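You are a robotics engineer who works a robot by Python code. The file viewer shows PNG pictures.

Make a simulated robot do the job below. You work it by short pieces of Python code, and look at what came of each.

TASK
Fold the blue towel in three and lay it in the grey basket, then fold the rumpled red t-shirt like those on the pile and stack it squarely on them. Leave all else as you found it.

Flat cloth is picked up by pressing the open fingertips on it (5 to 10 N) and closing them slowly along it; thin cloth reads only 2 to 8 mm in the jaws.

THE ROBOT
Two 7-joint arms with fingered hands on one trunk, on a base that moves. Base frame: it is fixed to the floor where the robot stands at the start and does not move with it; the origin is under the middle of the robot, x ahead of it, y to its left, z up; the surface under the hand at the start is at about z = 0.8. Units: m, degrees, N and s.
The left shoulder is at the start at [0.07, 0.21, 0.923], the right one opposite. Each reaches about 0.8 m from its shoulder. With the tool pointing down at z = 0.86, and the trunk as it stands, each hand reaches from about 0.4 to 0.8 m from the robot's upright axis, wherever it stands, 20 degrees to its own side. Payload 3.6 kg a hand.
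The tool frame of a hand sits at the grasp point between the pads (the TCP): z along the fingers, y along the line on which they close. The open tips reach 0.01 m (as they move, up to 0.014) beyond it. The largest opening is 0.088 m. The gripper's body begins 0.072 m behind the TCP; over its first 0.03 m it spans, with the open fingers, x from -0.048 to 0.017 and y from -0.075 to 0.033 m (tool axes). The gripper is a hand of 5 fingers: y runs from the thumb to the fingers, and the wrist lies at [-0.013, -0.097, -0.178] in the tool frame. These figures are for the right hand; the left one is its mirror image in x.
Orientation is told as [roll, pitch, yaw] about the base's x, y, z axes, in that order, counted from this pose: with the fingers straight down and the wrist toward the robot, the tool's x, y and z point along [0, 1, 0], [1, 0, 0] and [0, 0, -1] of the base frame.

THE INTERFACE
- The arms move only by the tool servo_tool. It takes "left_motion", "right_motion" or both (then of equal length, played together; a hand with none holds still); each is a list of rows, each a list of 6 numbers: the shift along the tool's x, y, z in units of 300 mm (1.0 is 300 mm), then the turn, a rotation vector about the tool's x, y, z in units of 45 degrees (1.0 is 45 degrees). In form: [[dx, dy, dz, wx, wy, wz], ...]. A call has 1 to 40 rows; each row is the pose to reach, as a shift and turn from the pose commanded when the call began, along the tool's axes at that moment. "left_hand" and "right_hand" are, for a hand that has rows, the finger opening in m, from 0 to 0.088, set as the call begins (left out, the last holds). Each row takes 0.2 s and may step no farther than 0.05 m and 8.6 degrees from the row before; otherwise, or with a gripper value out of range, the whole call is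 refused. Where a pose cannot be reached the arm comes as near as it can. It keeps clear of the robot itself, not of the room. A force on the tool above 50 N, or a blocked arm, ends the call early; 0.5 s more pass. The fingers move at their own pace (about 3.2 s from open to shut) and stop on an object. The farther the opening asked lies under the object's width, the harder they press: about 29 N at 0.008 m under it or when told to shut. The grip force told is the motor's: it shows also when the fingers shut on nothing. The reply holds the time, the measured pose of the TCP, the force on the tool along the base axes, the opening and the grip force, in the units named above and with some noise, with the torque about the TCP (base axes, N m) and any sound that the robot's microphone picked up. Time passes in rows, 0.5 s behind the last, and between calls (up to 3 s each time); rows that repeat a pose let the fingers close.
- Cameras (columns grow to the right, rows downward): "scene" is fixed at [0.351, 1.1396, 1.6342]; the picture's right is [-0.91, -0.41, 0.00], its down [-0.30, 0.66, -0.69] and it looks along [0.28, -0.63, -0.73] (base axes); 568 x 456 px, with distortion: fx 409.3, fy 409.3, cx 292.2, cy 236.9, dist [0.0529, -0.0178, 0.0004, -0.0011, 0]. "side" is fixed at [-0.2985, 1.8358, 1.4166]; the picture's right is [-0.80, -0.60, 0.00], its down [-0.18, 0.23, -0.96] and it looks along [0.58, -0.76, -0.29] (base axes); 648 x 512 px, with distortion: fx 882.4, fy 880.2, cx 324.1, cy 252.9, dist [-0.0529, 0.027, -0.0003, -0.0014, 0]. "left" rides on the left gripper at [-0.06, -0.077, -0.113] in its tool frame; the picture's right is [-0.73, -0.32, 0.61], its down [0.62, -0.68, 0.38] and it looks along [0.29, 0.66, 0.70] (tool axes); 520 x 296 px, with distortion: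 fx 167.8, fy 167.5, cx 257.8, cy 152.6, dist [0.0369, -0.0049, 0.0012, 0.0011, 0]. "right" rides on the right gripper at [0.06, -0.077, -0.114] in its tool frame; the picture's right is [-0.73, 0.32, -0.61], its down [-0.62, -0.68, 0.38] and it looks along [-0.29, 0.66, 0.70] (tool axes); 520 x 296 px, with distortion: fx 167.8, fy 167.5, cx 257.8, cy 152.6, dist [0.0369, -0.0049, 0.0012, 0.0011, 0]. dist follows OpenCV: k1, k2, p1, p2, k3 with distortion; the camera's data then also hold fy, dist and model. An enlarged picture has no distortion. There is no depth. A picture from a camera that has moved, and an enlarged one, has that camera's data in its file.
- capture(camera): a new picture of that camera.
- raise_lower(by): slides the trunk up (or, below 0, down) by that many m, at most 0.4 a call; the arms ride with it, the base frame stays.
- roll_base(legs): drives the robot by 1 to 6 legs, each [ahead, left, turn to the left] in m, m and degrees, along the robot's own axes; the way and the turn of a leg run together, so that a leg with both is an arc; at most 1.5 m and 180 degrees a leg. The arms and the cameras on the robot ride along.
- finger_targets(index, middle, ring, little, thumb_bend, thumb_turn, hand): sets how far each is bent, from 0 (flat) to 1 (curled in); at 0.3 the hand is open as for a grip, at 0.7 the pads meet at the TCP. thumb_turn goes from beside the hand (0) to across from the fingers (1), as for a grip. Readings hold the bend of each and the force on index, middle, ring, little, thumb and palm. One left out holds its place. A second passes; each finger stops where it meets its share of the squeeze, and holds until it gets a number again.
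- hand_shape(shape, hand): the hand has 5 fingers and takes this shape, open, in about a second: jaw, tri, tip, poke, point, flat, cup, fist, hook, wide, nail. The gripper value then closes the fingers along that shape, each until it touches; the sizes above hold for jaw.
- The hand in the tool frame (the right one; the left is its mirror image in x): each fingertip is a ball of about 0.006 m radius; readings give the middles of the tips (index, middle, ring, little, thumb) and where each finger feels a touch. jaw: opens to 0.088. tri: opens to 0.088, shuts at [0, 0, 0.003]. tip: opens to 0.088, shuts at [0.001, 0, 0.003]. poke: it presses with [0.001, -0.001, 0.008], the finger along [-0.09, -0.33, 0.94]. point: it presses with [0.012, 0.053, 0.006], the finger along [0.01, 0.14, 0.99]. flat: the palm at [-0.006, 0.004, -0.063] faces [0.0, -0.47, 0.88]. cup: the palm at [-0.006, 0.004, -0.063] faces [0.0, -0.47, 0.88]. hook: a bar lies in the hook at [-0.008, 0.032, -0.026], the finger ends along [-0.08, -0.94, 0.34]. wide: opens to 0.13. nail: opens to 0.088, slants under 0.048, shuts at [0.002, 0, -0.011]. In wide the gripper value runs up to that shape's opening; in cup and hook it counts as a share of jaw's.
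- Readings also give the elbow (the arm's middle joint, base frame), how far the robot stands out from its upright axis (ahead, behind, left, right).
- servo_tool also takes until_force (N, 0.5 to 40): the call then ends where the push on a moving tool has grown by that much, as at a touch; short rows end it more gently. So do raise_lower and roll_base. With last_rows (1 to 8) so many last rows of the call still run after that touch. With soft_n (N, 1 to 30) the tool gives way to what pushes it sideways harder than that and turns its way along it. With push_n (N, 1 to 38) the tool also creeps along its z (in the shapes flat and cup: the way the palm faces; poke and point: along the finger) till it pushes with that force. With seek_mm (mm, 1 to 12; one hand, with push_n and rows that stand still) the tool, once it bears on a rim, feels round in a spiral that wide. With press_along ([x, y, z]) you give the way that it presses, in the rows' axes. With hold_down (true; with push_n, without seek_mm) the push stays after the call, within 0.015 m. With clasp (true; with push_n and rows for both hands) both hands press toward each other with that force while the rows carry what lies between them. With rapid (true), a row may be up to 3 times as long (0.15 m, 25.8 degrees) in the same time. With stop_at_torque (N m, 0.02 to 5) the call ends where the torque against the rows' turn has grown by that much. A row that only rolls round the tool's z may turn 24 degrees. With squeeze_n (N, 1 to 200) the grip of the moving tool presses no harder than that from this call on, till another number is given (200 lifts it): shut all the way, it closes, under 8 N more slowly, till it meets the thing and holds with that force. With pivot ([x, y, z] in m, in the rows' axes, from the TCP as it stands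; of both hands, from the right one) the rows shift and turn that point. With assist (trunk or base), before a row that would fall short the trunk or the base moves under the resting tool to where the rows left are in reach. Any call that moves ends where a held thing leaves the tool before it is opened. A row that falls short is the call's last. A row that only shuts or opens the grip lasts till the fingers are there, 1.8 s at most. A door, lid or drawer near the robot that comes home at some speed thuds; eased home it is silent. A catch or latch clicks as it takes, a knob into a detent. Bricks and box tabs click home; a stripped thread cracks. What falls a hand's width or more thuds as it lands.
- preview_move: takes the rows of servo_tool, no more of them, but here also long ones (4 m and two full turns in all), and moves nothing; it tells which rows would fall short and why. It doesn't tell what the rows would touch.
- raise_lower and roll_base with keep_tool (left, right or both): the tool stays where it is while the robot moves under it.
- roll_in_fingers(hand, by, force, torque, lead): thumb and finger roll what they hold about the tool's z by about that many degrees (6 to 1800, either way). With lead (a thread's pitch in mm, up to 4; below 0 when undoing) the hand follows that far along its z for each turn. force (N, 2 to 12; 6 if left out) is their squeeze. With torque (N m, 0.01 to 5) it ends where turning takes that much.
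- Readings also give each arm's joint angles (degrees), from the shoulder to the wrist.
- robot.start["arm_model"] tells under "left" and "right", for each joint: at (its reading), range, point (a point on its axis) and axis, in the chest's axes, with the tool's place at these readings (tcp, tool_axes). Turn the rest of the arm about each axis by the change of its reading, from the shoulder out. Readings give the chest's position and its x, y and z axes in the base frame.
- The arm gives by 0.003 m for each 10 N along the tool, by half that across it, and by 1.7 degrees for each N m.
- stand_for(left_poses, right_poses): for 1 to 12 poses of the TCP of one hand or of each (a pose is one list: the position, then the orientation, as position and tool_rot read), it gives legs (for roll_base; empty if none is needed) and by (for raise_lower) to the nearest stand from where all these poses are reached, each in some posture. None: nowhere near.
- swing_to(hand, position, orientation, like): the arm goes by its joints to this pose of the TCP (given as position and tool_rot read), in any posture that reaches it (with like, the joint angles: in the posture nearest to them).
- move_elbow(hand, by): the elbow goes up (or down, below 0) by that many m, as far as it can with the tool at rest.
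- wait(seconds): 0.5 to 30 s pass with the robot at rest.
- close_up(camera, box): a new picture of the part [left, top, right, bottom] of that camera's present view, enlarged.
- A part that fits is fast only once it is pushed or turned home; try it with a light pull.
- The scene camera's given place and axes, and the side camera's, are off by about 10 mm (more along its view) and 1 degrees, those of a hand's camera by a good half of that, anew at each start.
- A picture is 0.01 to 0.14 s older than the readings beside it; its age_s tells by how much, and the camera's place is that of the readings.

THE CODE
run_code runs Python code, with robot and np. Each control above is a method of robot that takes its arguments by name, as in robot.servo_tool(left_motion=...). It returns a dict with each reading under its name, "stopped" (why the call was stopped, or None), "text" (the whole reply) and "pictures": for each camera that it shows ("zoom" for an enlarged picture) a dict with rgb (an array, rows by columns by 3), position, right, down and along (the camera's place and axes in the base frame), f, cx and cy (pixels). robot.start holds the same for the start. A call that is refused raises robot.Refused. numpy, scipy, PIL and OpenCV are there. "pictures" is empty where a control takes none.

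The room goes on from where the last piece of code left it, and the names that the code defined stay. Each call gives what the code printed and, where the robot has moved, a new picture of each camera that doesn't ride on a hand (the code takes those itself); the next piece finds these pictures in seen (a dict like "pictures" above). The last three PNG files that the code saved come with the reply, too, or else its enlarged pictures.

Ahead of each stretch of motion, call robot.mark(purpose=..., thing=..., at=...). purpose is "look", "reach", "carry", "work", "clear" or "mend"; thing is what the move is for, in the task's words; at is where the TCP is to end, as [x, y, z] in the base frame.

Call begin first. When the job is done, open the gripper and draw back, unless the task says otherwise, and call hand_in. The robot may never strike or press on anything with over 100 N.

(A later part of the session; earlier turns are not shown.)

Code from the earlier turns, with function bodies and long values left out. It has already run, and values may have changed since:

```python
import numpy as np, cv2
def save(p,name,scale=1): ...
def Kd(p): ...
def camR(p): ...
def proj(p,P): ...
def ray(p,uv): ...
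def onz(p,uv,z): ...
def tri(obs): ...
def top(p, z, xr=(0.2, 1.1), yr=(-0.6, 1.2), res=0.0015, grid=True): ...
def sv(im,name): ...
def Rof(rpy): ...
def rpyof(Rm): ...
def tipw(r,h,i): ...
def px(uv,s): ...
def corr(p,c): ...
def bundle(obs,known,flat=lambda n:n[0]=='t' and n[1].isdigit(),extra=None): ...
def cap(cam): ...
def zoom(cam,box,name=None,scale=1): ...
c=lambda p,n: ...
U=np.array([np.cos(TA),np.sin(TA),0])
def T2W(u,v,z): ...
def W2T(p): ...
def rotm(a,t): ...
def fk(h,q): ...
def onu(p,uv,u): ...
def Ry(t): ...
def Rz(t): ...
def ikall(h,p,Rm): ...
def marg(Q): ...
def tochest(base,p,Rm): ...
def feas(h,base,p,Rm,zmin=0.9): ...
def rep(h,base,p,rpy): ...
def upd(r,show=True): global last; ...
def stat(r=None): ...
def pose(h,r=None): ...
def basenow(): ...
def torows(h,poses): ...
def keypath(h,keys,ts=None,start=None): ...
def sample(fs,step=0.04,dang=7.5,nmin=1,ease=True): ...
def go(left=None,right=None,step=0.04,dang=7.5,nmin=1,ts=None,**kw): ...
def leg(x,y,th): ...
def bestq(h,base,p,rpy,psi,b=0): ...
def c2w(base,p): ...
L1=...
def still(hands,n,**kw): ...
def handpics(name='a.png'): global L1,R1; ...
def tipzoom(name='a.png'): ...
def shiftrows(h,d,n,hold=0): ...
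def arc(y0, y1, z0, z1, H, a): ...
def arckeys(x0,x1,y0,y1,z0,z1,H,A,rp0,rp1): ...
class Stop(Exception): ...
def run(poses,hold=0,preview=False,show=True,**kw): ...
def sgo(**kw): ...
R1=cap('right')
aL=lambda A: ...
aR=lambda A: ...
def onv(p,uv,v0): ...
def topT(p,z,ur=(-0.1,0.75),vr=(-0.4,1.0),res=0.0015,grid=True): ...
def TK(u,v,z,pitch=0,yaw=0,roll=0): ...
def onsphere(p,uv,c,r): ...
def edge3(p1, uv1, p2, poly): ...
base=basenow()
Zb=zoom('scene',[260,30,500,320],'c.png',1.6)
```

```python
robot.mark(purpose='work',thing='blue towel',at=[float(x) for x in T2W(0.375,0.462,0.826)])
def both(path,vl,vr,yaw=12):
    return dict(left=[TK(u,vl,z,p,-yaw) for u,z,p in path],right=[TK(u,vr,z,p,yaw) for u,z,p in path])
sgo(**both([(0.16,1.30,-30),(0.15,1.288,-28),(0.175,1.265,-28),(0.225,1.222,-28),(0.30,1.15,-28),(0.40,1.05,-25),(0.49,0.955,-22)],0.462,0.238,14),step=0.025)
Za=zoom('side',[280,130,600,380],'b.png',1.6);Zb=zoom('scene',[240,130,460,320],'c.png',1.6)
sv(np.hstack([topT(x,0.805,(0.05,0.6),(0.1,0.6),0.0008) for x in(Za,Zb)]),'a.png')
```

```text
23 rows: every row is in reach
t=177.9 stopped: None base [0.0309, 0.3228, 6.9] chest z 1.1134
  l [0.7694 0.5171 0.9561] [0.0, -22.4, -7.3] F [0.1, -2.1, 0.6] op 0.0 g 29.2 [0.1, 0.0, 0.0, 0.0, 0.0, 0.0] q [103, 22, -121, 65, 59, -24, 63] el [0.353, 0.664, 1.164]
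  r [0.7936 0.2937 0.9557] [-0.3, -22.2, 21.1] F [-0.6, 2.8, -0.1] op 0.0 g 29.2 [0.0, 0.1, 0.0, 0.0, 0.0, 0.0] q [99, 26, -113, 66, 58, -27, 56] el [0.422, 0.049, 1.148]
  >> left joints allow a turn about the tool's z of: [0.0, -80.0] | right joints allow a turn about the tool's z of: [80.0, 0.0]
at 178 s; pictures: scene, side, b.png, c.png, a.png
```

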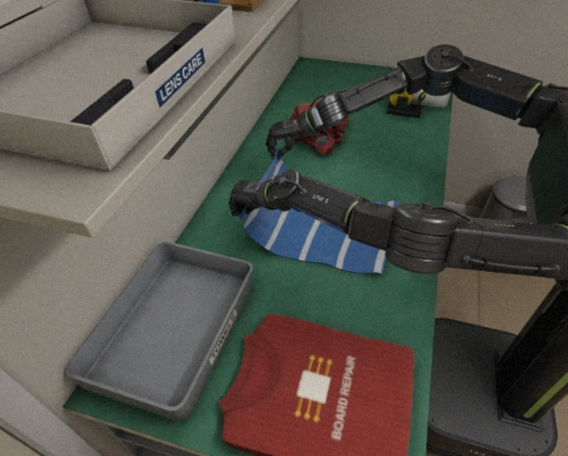

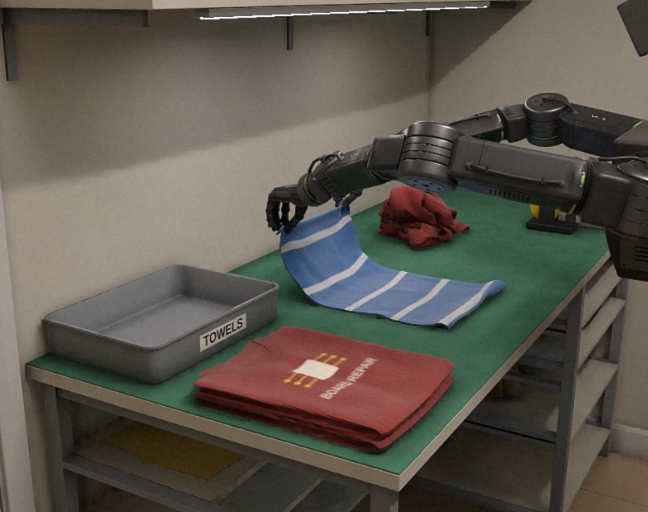

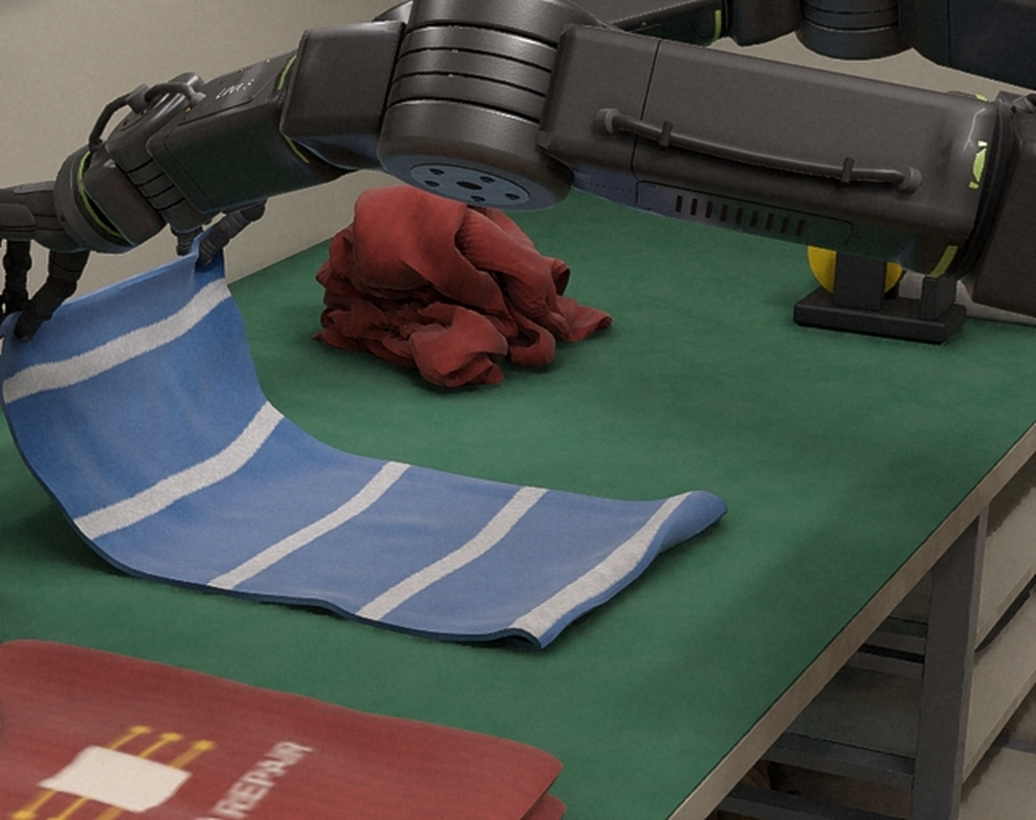

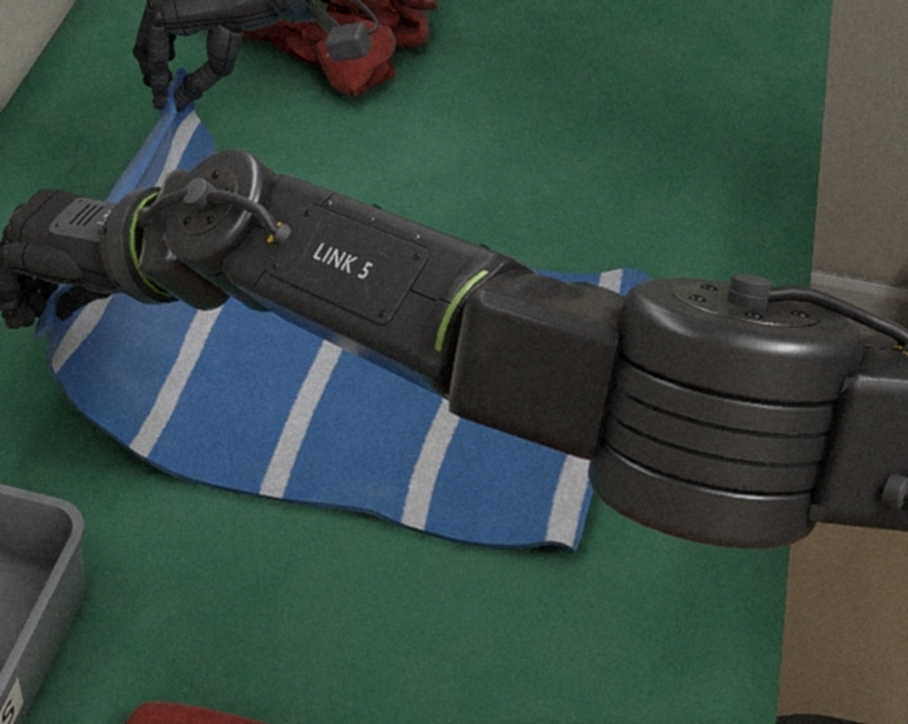

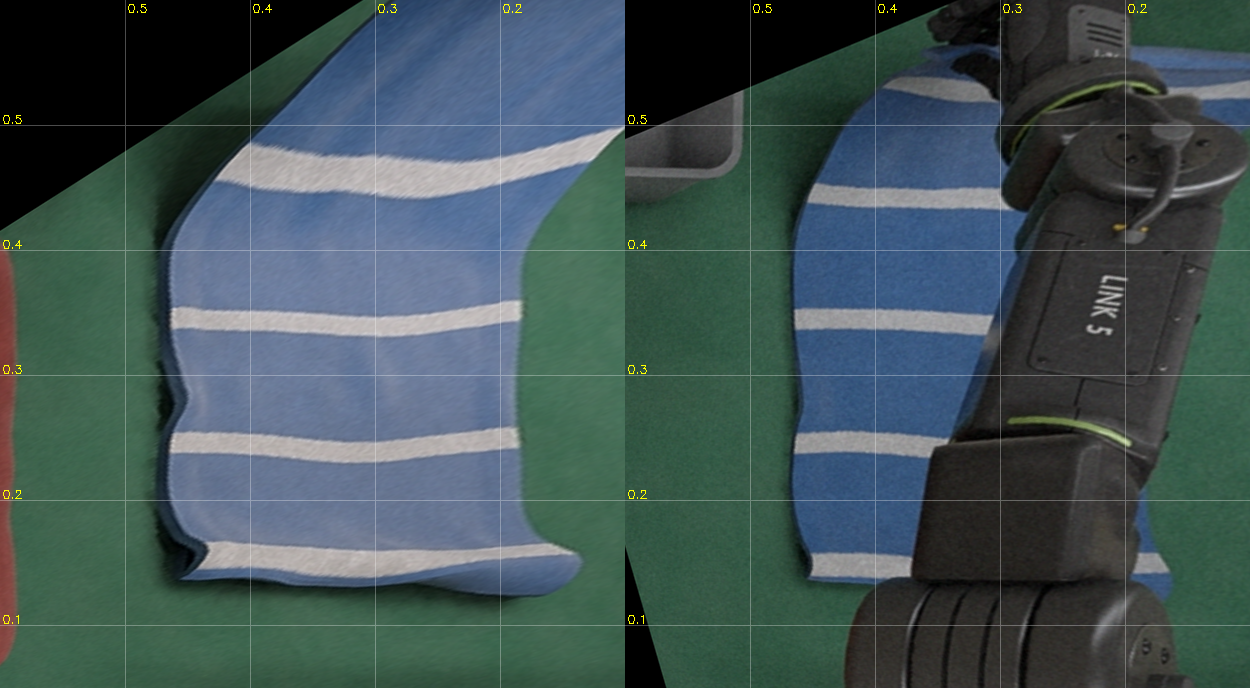

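```python
sgo(**both([(0.545,0.955,-30)],0.445,0.223,12),step=0.02)
Za=zoom('side',[280,130,600,380],'b.png',1.6);Zb=zoom('scene',[240,130,460,320])
sv(np.hstack([topT(x,0.805,(0.05,0.6),(0.1,0.6),0.0008) for x in(Za,Zb)]),'a.png')
```

```text
4 rows: every row is in reach
t=180.7 stopped: None base [0.0309, 0.3228, 6.9] chest z 1.1129
  l [0.8228 0.5062 0.9561] [0.0, -30.0, -5.1] F [-0.6, -0.5, 1.1] op 0.0 g 29.4 [0.0, 0.0, 0.0, 0.1, 0.0, 0.1] q [95, 12, -117, 46, 52, -18, 66] el [0.374, 0.616, 1.127]
  r [0.849  0.2848 0.954 ] [0.2, -29.9, 18.5] F [0.0, 0.8, 0.1] op 0.0 g 29.1 [0.0, 0.0, 0.0, 0.0, 0.0, 0.0] q [94, 19, -112, 48, 54, -17, 57] el [0.431, 0.084, 1.121]
  >> left joints allow a turn about the tool's z of: [0.0, -50.0] | right joints allow a turn about the tool's z of: [60.0, 0.0]
at 181 s; pictures: scene, side, b.png, a.png
```

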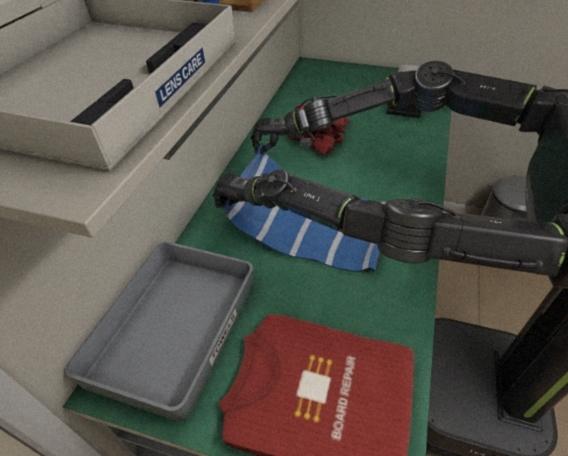

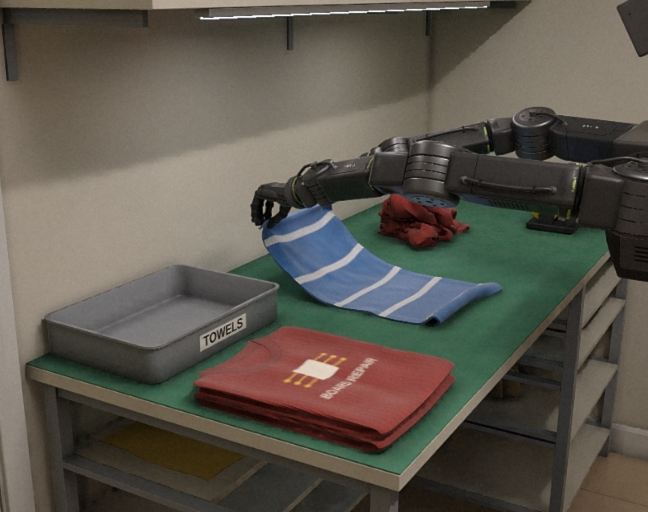

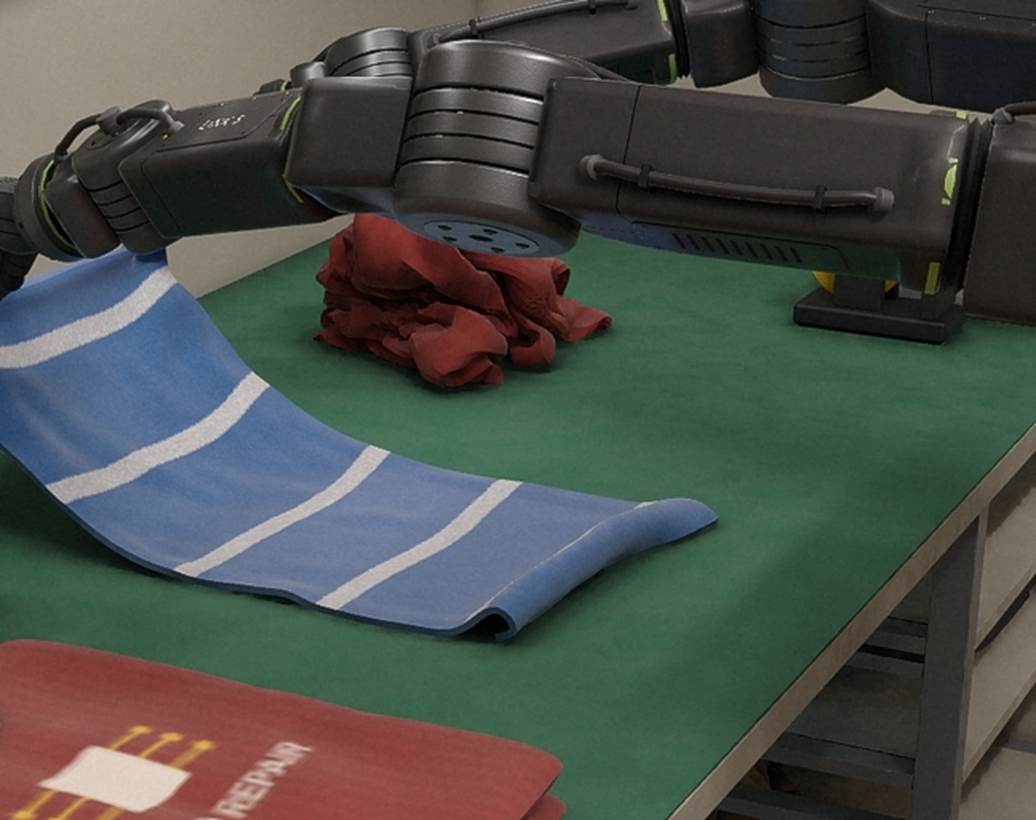

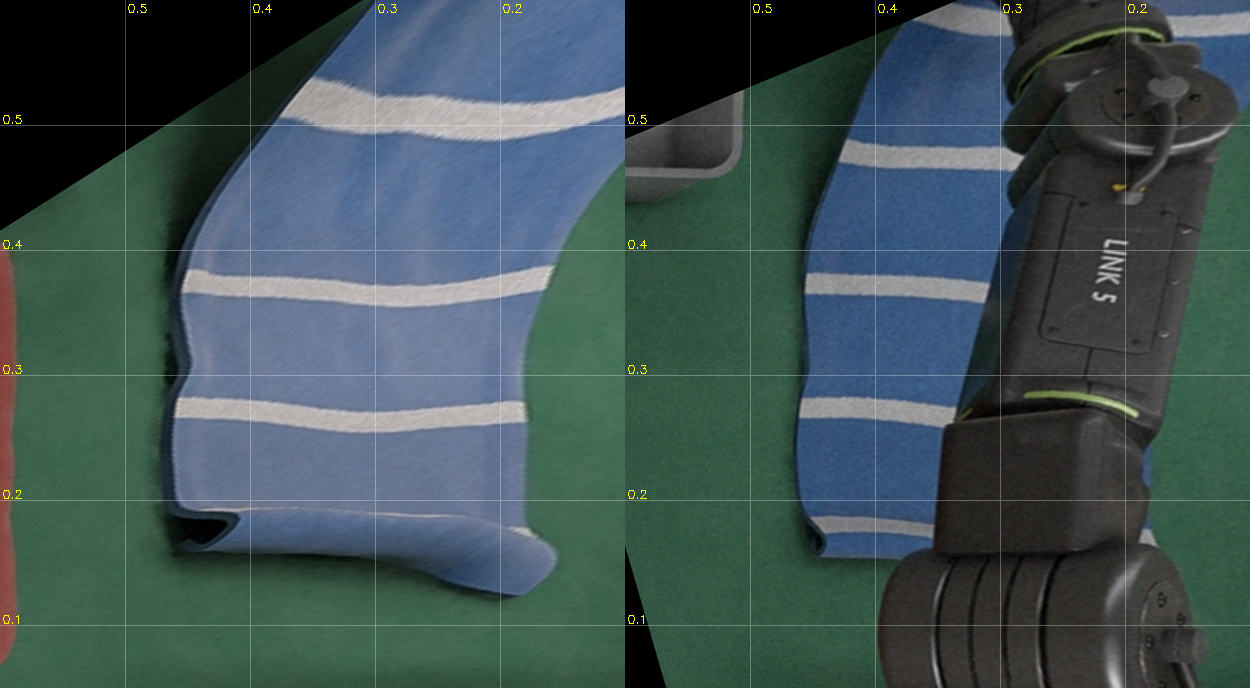

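```python
sgo(**both([(0.565,1.015,-38)],0.44,0.218,10),step=0.02)
Za=zoom('side',[280,130,600,380],'b.png',1.6);Zb=zoom('scene',[240,130,460,320])
sv(np.hstack([topT(x,0.805,(0.05,0.6),(0.1,0.6),0.0008) for x in(Za,Zb)]),'a.png')
```

```text
5 rows: every row is in reach
t=182.2 stopped: None base [0.0309, 0.3228, 6.9] chest z 1.1129
  l [0.8432 0.5018 1.0142] [0.1, -38.1, -3.6] F [-0.7, -0.1, 1.2] op 0.0 g 29.1 [0.1, 0.0, 0.1, 0.1, 0.0, 0.0] q [95, 11, -110, 43, 38, -19, 74] el [0.375, 0.609, 1.132]
  r [0.8695 0.282  1.015 ] [0.2, -37.9, 16.7] F [-0.2, 0.4, -0.3] op 0.0 g 29.5 [0.0, 0.0, 0.1, 0.0, 0.0, 0.1] q [94, 19, -104, 46, 41, -17, 64] el [0.431, 0.084, 1.127]
  >> left joints allow a turn about the tool's z of: [10.0, -40.0] | right joints allow a turn about the tool's z of: [60.0, 0.0]
at 183 s; pictures: scene, side, b.png, a.png
```

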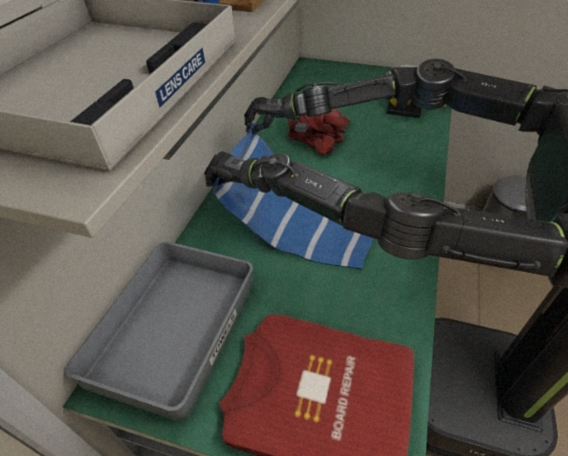

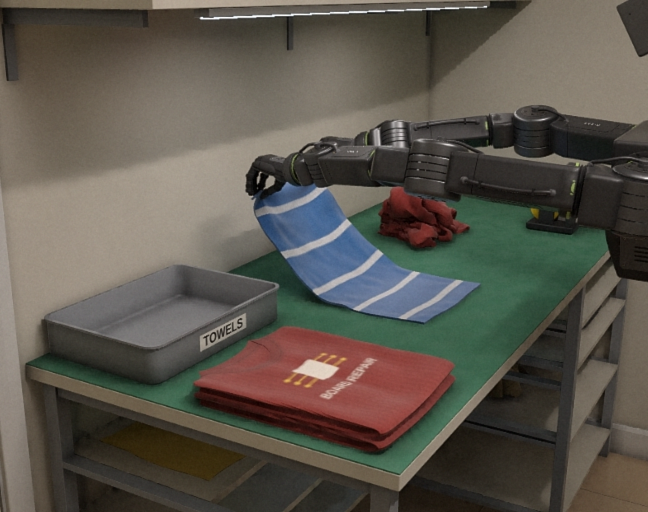

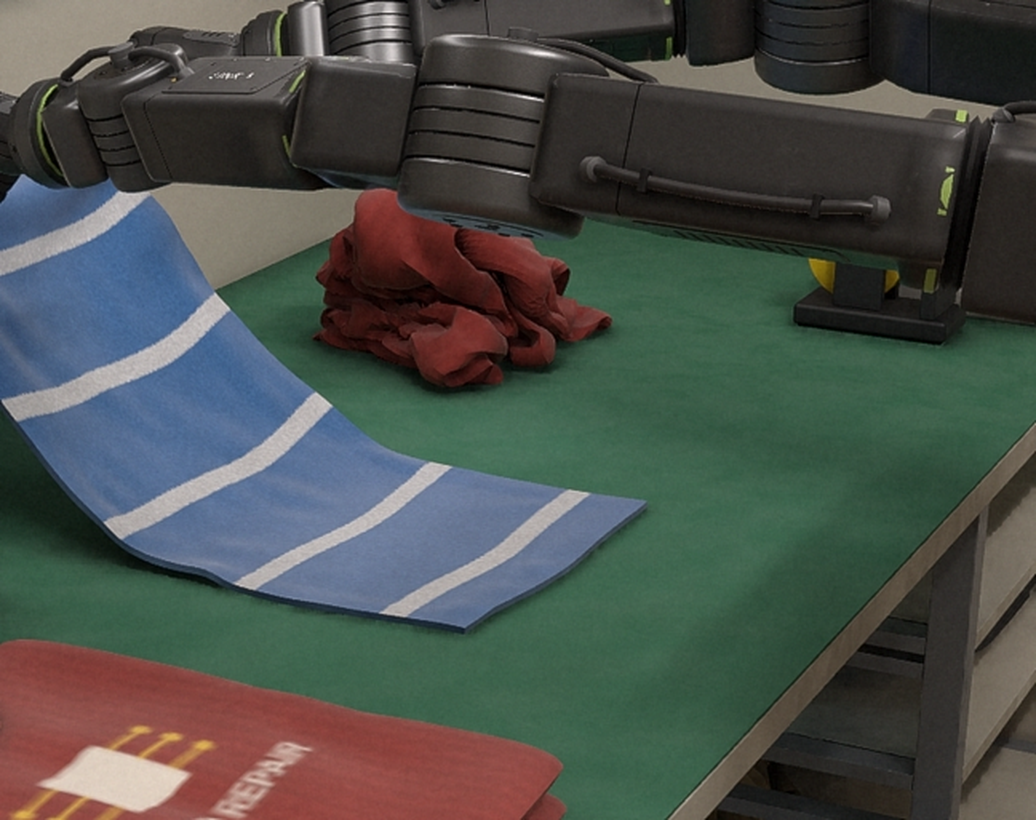

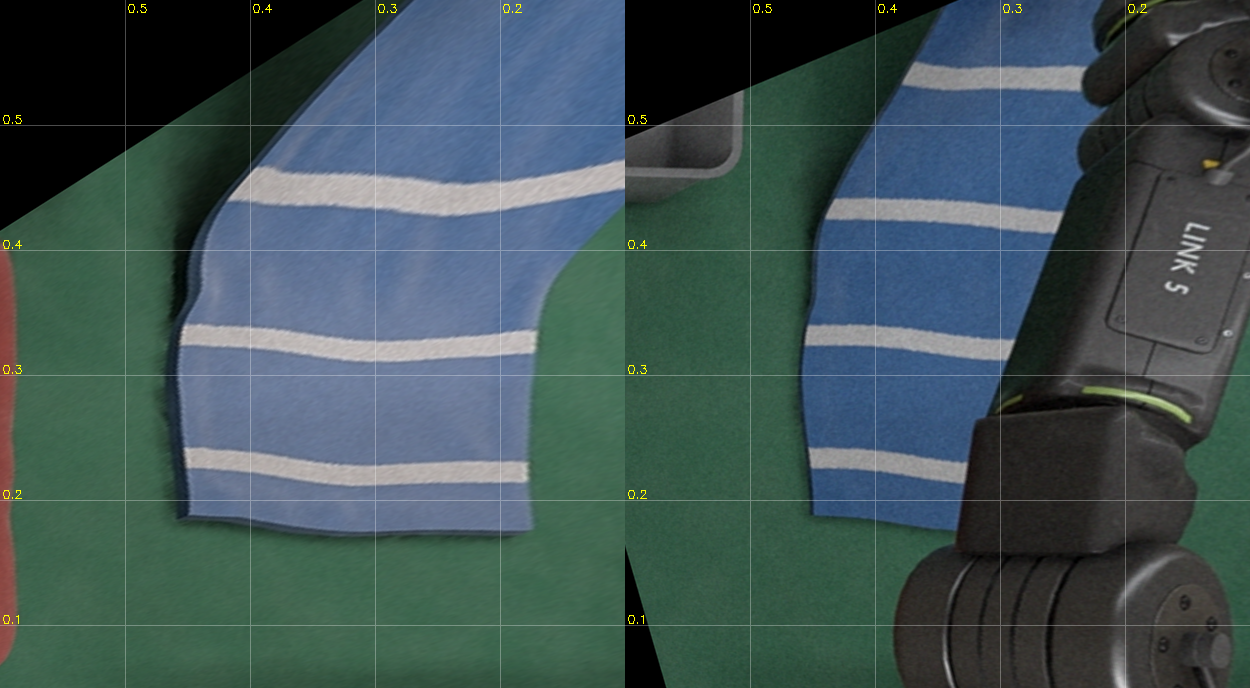

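```python
path=[(0.56,0.955,-32),(0.52,0.915,-26),(0.465,0.885,-22),(0.427,0.85,-20),(0.411,0.826,-20)]
sgo(left=[TK(u,0.428,z,p,-8) for u,z,p in path],right=[TK(u-0.009,0.206,z,p,8) for u,z,p in path],step=0.022)
Za=zoom('side',[280,180,560,380],'b.png',1.6);Zb=zoom('scene',[240,130,460,320])
sv(np.hstack([topT(x,0.81,(0.05,0.6),(0.1,0.6),0.0008) for x in(Za,Zb)]),'a.png')
```

```text
14 rows: every row is in reach
t=188.0 stopped: None base [0.0309, 0.3228, 6.9] chest z 1.1145
  l [0.6924 0.4729 0.826 ] [-0.1, -19.7, -1.3] F [-0.8, -0.3, 1.5] op 0.0 g 29.5 [0.1, 0.0, 0.1, 0.1, 0.0, 0.0] q [88, 24, -116, 82, 23, -43, 95] el [0.352, 0.675, 1.091]
  r [0.7093 0.2517 0.8261] [-0.4, -20.0, 14.6] F [-0.1, 0.7, 0.6] op 0.0 g 29.1 [0.0, 0.1, 0.1, 0.1, 0.0, 0.1] q [81, 38, -105, 88, 20, -42, 84] el [0.397, -0.015, 1.067]
  >> left joints allow a turn about the tool's z of: [100.0, -100.0] | right joints allow a turn about the tool's z of: [120.0, -110.0]
at 188 s; pictures: scene, side, b.png, a.png
```

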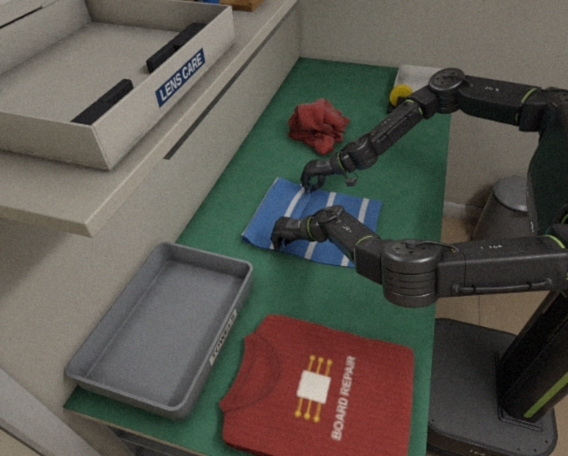

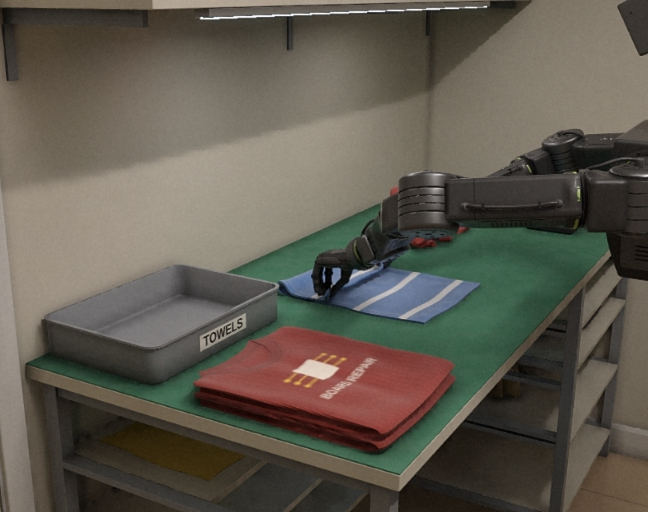

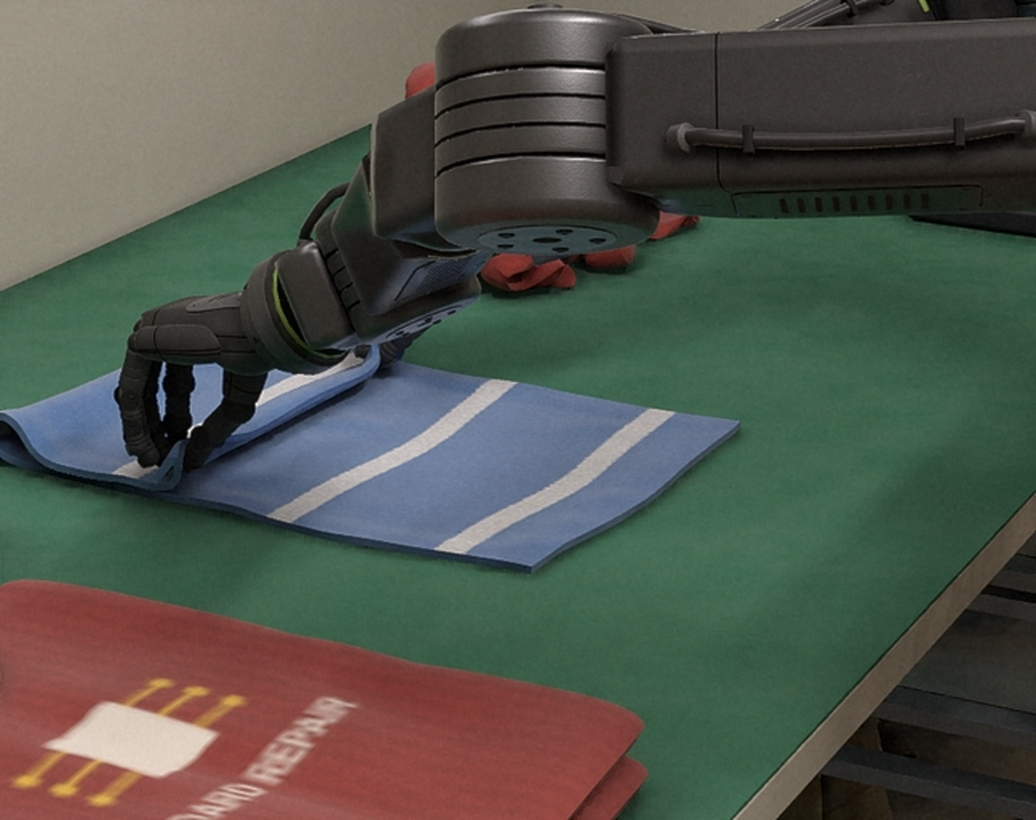

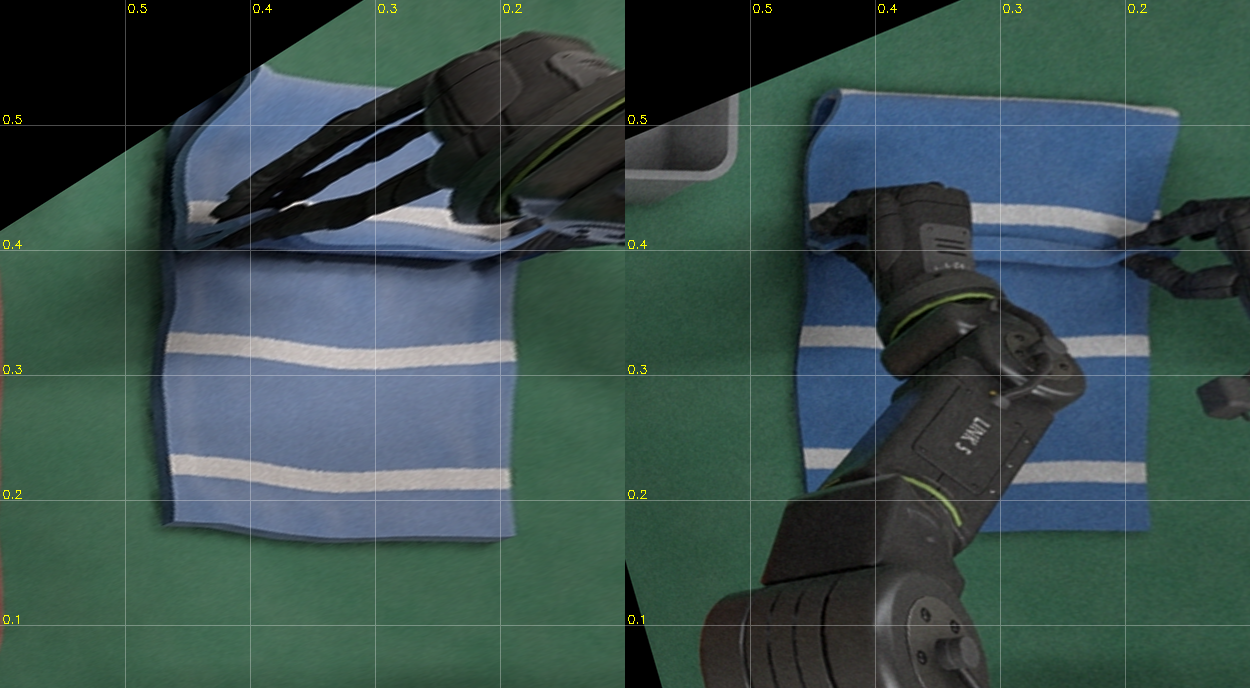

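```python
robot.mark(purpose='reach',thing='blue towel',at=[float(x) for x in T2W(0.198,0.425,0.811)])
run({'left':shiftrows('left',[0,0,0.003],7,0),'right':shiftrows('right',[0,0,0.003],7,0)},left_hand=0.046,right_hand=0.046)
sgo(left=[TK(0.407,0.428,0.865,-16,-8),TK(0.32,0.428,0.885,-8,-10),TK(0.205,0.424,0.845,-3,-12)],right=[TK(0.398,0.206,0.865,-16,8),TK(0.31,0.206,0.885,-8,10),TK(0.195,0.206,0.845,-3,12)],step=0.04)
handpics()
Za=zoom('side',[260,180,540,380],'b.png',1.6);Zb=zoom('scene',[230,130,450,320])
sv(np.hstack([topT(x,0.807,(0.1,0.6),(0.1,0.55),0.0008) for x in(L1,R1,Zb)]),'c.png')
```

```text
t=190.7 stopped: None base [0.0309, 0.3228, 6.9] chest z 1.1145
  l [0.6924 0.4727 0.8296] [-0.1, -19.7, -1.3] F [-0.9, 0.5, 0.7] op 0.0459 g 0.0 [0.0, 0.1, 0.0, 0.0, 0.0, 0.0] q [88, 24, -115, 82, 24, -44, 94] el [0.352, 0.675, 1.093]
  r [0.7094 0.2519 0.8283] [-0.4, -20.0, 14.6] F [-0.3, 0.2, -0.3] op 0.0462 g 0.0 [0.0, 0.1, 0.0, 0.1, 0.0, 0.0] q [81, 39, -104, 89, 20, -42, 83] el [0.397, -0.016, 1.068]
  >> left joints allow a turn about the tool's z of: [100.0, -100.0] | right joints allow a turn about the tool's z of: [120.0, -110.0]
8 rows: every row is in reach
t=192.8 stopped: None base [0.0309, 0.3228, 6.9] chest z 1.1164
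  l [0.4885 0.4445 0.8446] [0.2, -3.3, -4.9] F [0.0, -0.2, 0.6] op 0.0459 g 0.0 [0.0, 0.0, 0.0, 0.0, 0.1, 0.0] q [98, 35, -120, 125, 36, -65, 98] el [0.321, 0.725, 1.141]
  r [0.5037 0.2265 0.8459] [0.0, -3.1, 18.4] F [0.0, 0.6, -0.1] op 0.0462 g 0.1 [0.0, 0.0, 0.1, 0.0, 0.0, 0.1] q [92, 56, -113, 131, 34, -62, 82] el [0.347, -0.0909, 1.11]
  >> left joints allow a turn about the tool's z of: [50.0, -120.0] | right joints allow a turn about the tool's z of: [110.0, -40.0]
at 193 s; pictures: scene, side, a.png, b.png, c.png
```

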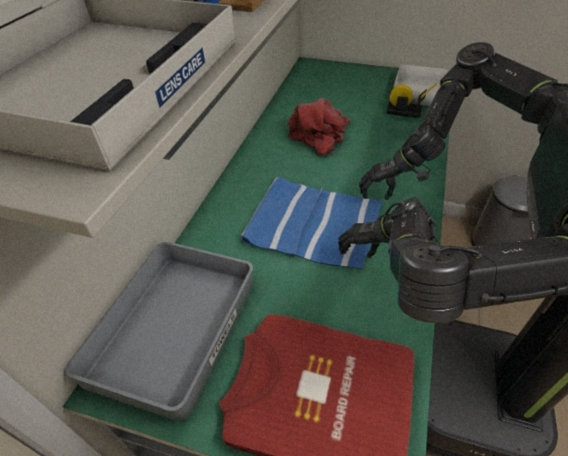

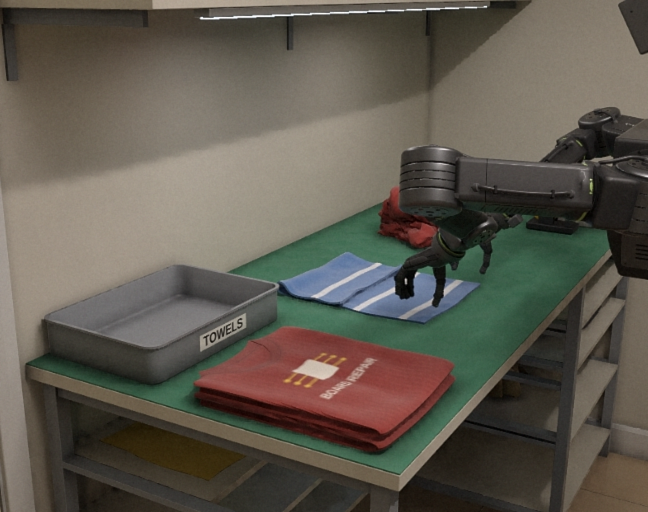

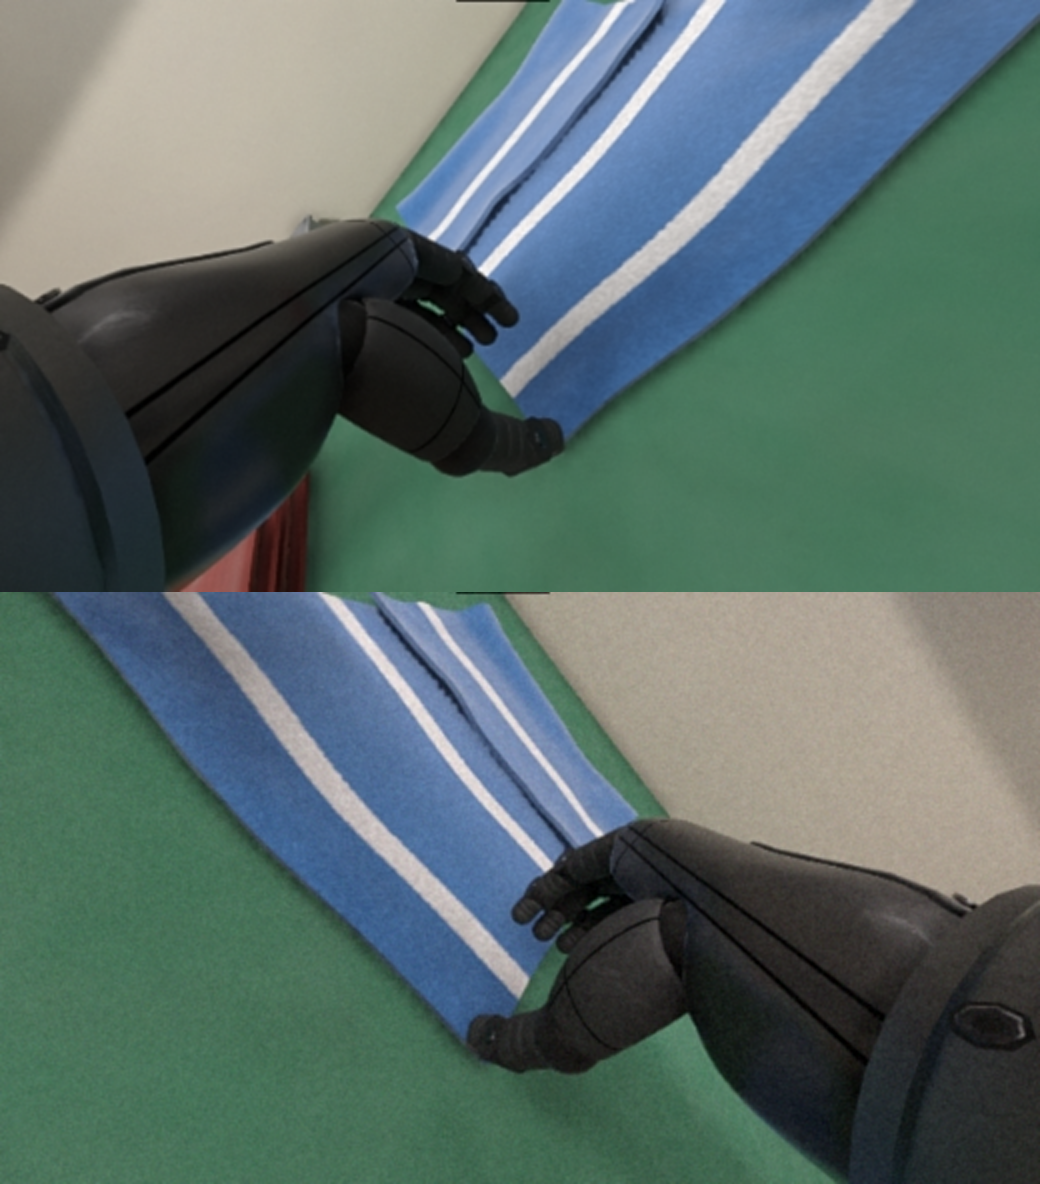

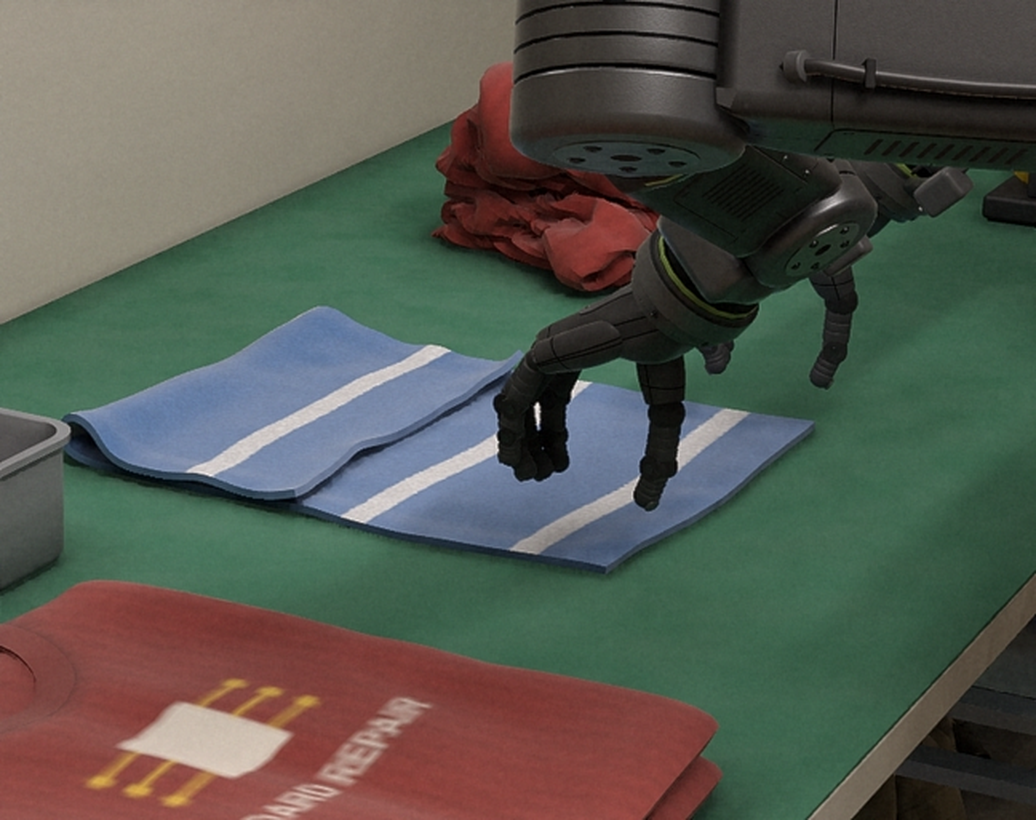

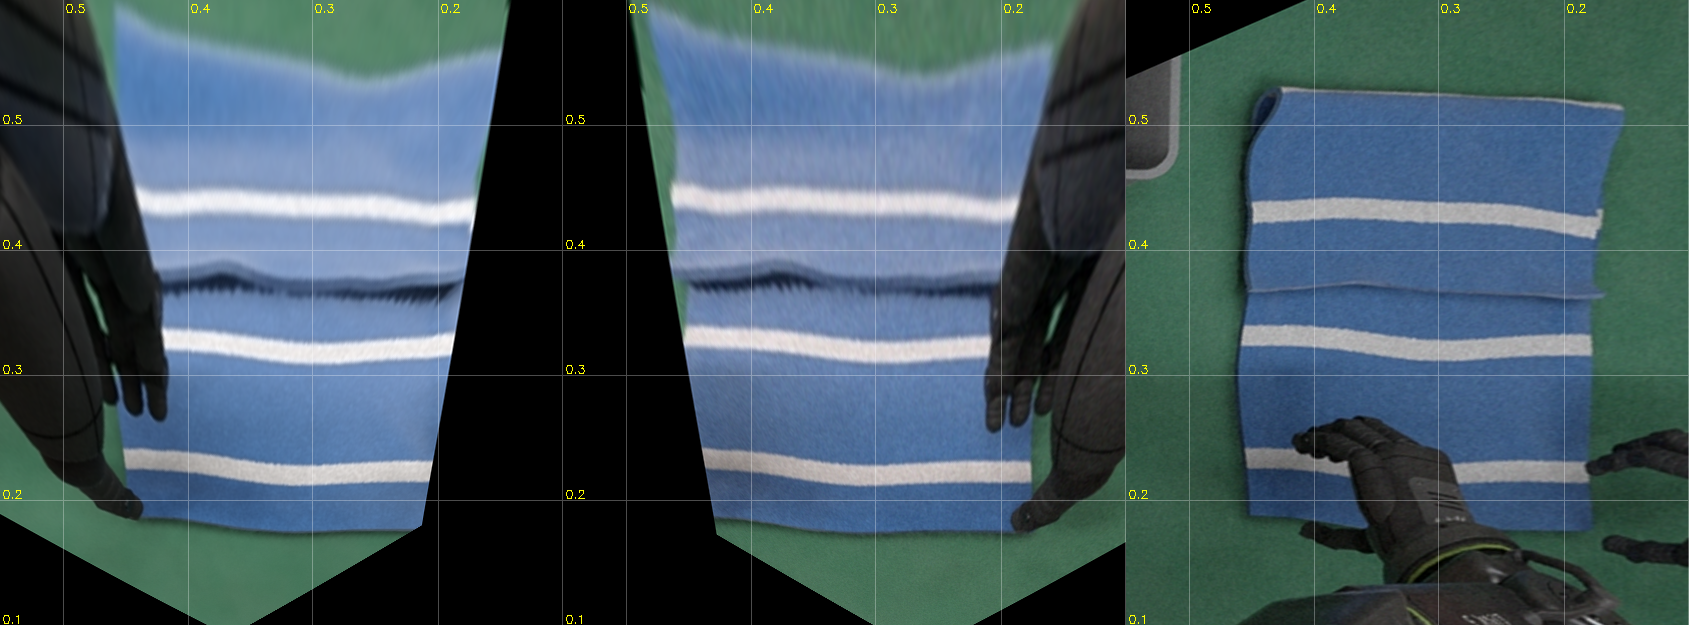

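```python
sgo(left=[TK(0.197,0.421,0.816,-3.5,-8)],right=[TK(0.188,0.208,0.816,-3.5,8)],step=0.015)
run({h:shiftrows(h,[0,0,-0.003],2,2) for h in('left','right')},push_n=6)
run({h:shiftrows(h,U*0.014,7,2) for h in('left','right')},push_n=6,left_hand=0.0,right_hand=0.0)
robot.mark(purpose='work',thing='blue towel',at=[float(x) for x in T2W(0.47,0.421,0.832)])
def arcT(u0,u1,v,z0,z1,H,A,p0,p1,yaw):
    out=[]
    for a in A:
        u,z=arc(u0,u1,z0,z1,H,a); out.append(TK(u,v,z,p0+(p1-p0)*a,yaw))
    return out
A=[0.1,0.2,0.3]
sgo(left=arcT(0.211,0.472,0.421,0.812,0.832,0.095,A,-3,0,-8),right=arcT(0.202,0.463,0.208,0.812,0.832,0.095,A,-3,0,8),step=0.022)
Za=zoom('side',[260,180,540,380],'b.png',1.6);Zb=zoom('scene',[230,130,450,320])
sv(topT(Zb,0.807,(0.1,0.6),(0.1,0.55),0.0008),'c.png')
```

```text
4 rows: every row is in reach
t=194.0 stopped: None base [0.0309, 0.3228, 6.9] chest z 1.1164
  l [0.4796 0.4409 0.8157] [-0.3, -3.2, -1.4] F [-0.5, 0.5, 0.3] op 0.0459 g 0.1 [0.1, 0.1, 0.0, 0.0, 0.0, 0.0] q [93, 33, -120, 124, 32, -68, 103] el [0.328, 0.717, 1.116]
  r [0.4963 0.2294 0.8161] [0.2, -3.4, 14.9] F [-0.1, -0.1, 0.0] op 0.0462 g 0.0 [0.0, 0.0, 0.0, 0.0, 0.1, 0.0] q [86, 54, -113, 130, 27, -65, 89] el [0.353, -0.083, 1.09]
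  >> left joints allow a turn about the tool's z of: [60.0, -110.0] | right joints allow a turn about the tool's z of: [90.0, -50.0]
t=195.4 stopped: None base [0.0309, 0.3228, 6.9] chest z 1.1165
  l [0.48   0.4409 0.8113] [-0.3, -3.3, -1.4] F [-0.1, 0.2, 7.6] op 0.0456 g 0.1 [0.1, 0.0, 0.0, 0.0, 4.0, 0.0] q [92, 33, -120, 123, 31, -68, 103] el [0.328, 0.716, 1.112]
  r [0.4963 0.23   0.8116] [0.3, -3.2, 14.9] F [-0.5, -0.4, 10.2] op 0.0465 g 0.1 [0.0, 0.0, 0.0, 0.0, 9.3, 0.0] q [85, 53, -113, 129, 27, -64, 89] el [0.354, -0.081, 1.087]
  >> left_mean force: [-0.17, 0.54, 7.8] | left_touch: [-, -, -, -, [-0.0026, -0.0328, 0.0101]] | right_mean force: [-0.38, -0.29, 8.81] | right_touch: [-, -, -, -, [0.0029, -0.0345, 0.0091]] | left joints allow a turn about the tool's z of: [60.0, -100.0] | right joints allow a turn about the tool's z of: [80.0, -50.0]
t=197.9 stopped: None base [0.0309, 0.3228, 6.9] chest z 1.1164
  l [0.4949 0.4427 0.8122] [-0.3, -3.5, -1.4] F [0.7, -0.7, 6.3] op 0.0 g 29.0 [0.1, 0.0, 0.0, 0.0, 0.1, 0.1] q [92, 33, -119, 121, 32, -66, 102] el [0.329, 0.716, 1.113]
  r [0.5103 0.2316 0.8113] [0.3, -3.6, 14.9] F [1.0, 1.3, 3.4] op 0.0057 g 28.4 [0.0, 0.1, 0.0, 0.1, 0.0, 0.1] q [85, 52, -112, 127, 27, -63, 88] el [0.357, -0.078, 1.087]
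  >> left_mean force: [2.3, -1.47, 6.66] | right_mean force: [1.4, 1.61, 4.05] | left joints allow a turn about the tool's z of: [60.0, -110.0] | right joints allow a turn about the tool's z of: [100.0, -50.0]
6 rows: every row is in reach
t=199.8 stopped: None base [0.0309, 0.3228, 6.9] chest z 1.1122
  l [0.5536 0.4492 0.892 ] [-0.1, -2.0, -1.4] F [-0.3, -1.4, 0.1] op 0.0 g 29.0 [0.1, 0.0, 0.0, 0.1, 0.0, 0.0] q [103, 32, -114, 112, 52, -61, 86] el [0.326, 0.712, 1.164]
  r [0.5699 0.2376 0.8926] [-0.1, -2.1, 14.8] F [-0.3, 1.7, -0.7] op 0.0 g 29.3 [0.1, 0.0, 0.0, 0.0, 0.1, 0.0] q [98, 50, -107, 119, 50, -62, 74] el [0.367, -0.067, 1.132]
  >> left joints allow a turn about the tool's z of: [40.0, -100.0] | right joints allow a turn about the tool's z of: [110.0, -130.0]
at 200 s; pictures: scene, side, b.png, c.png
```

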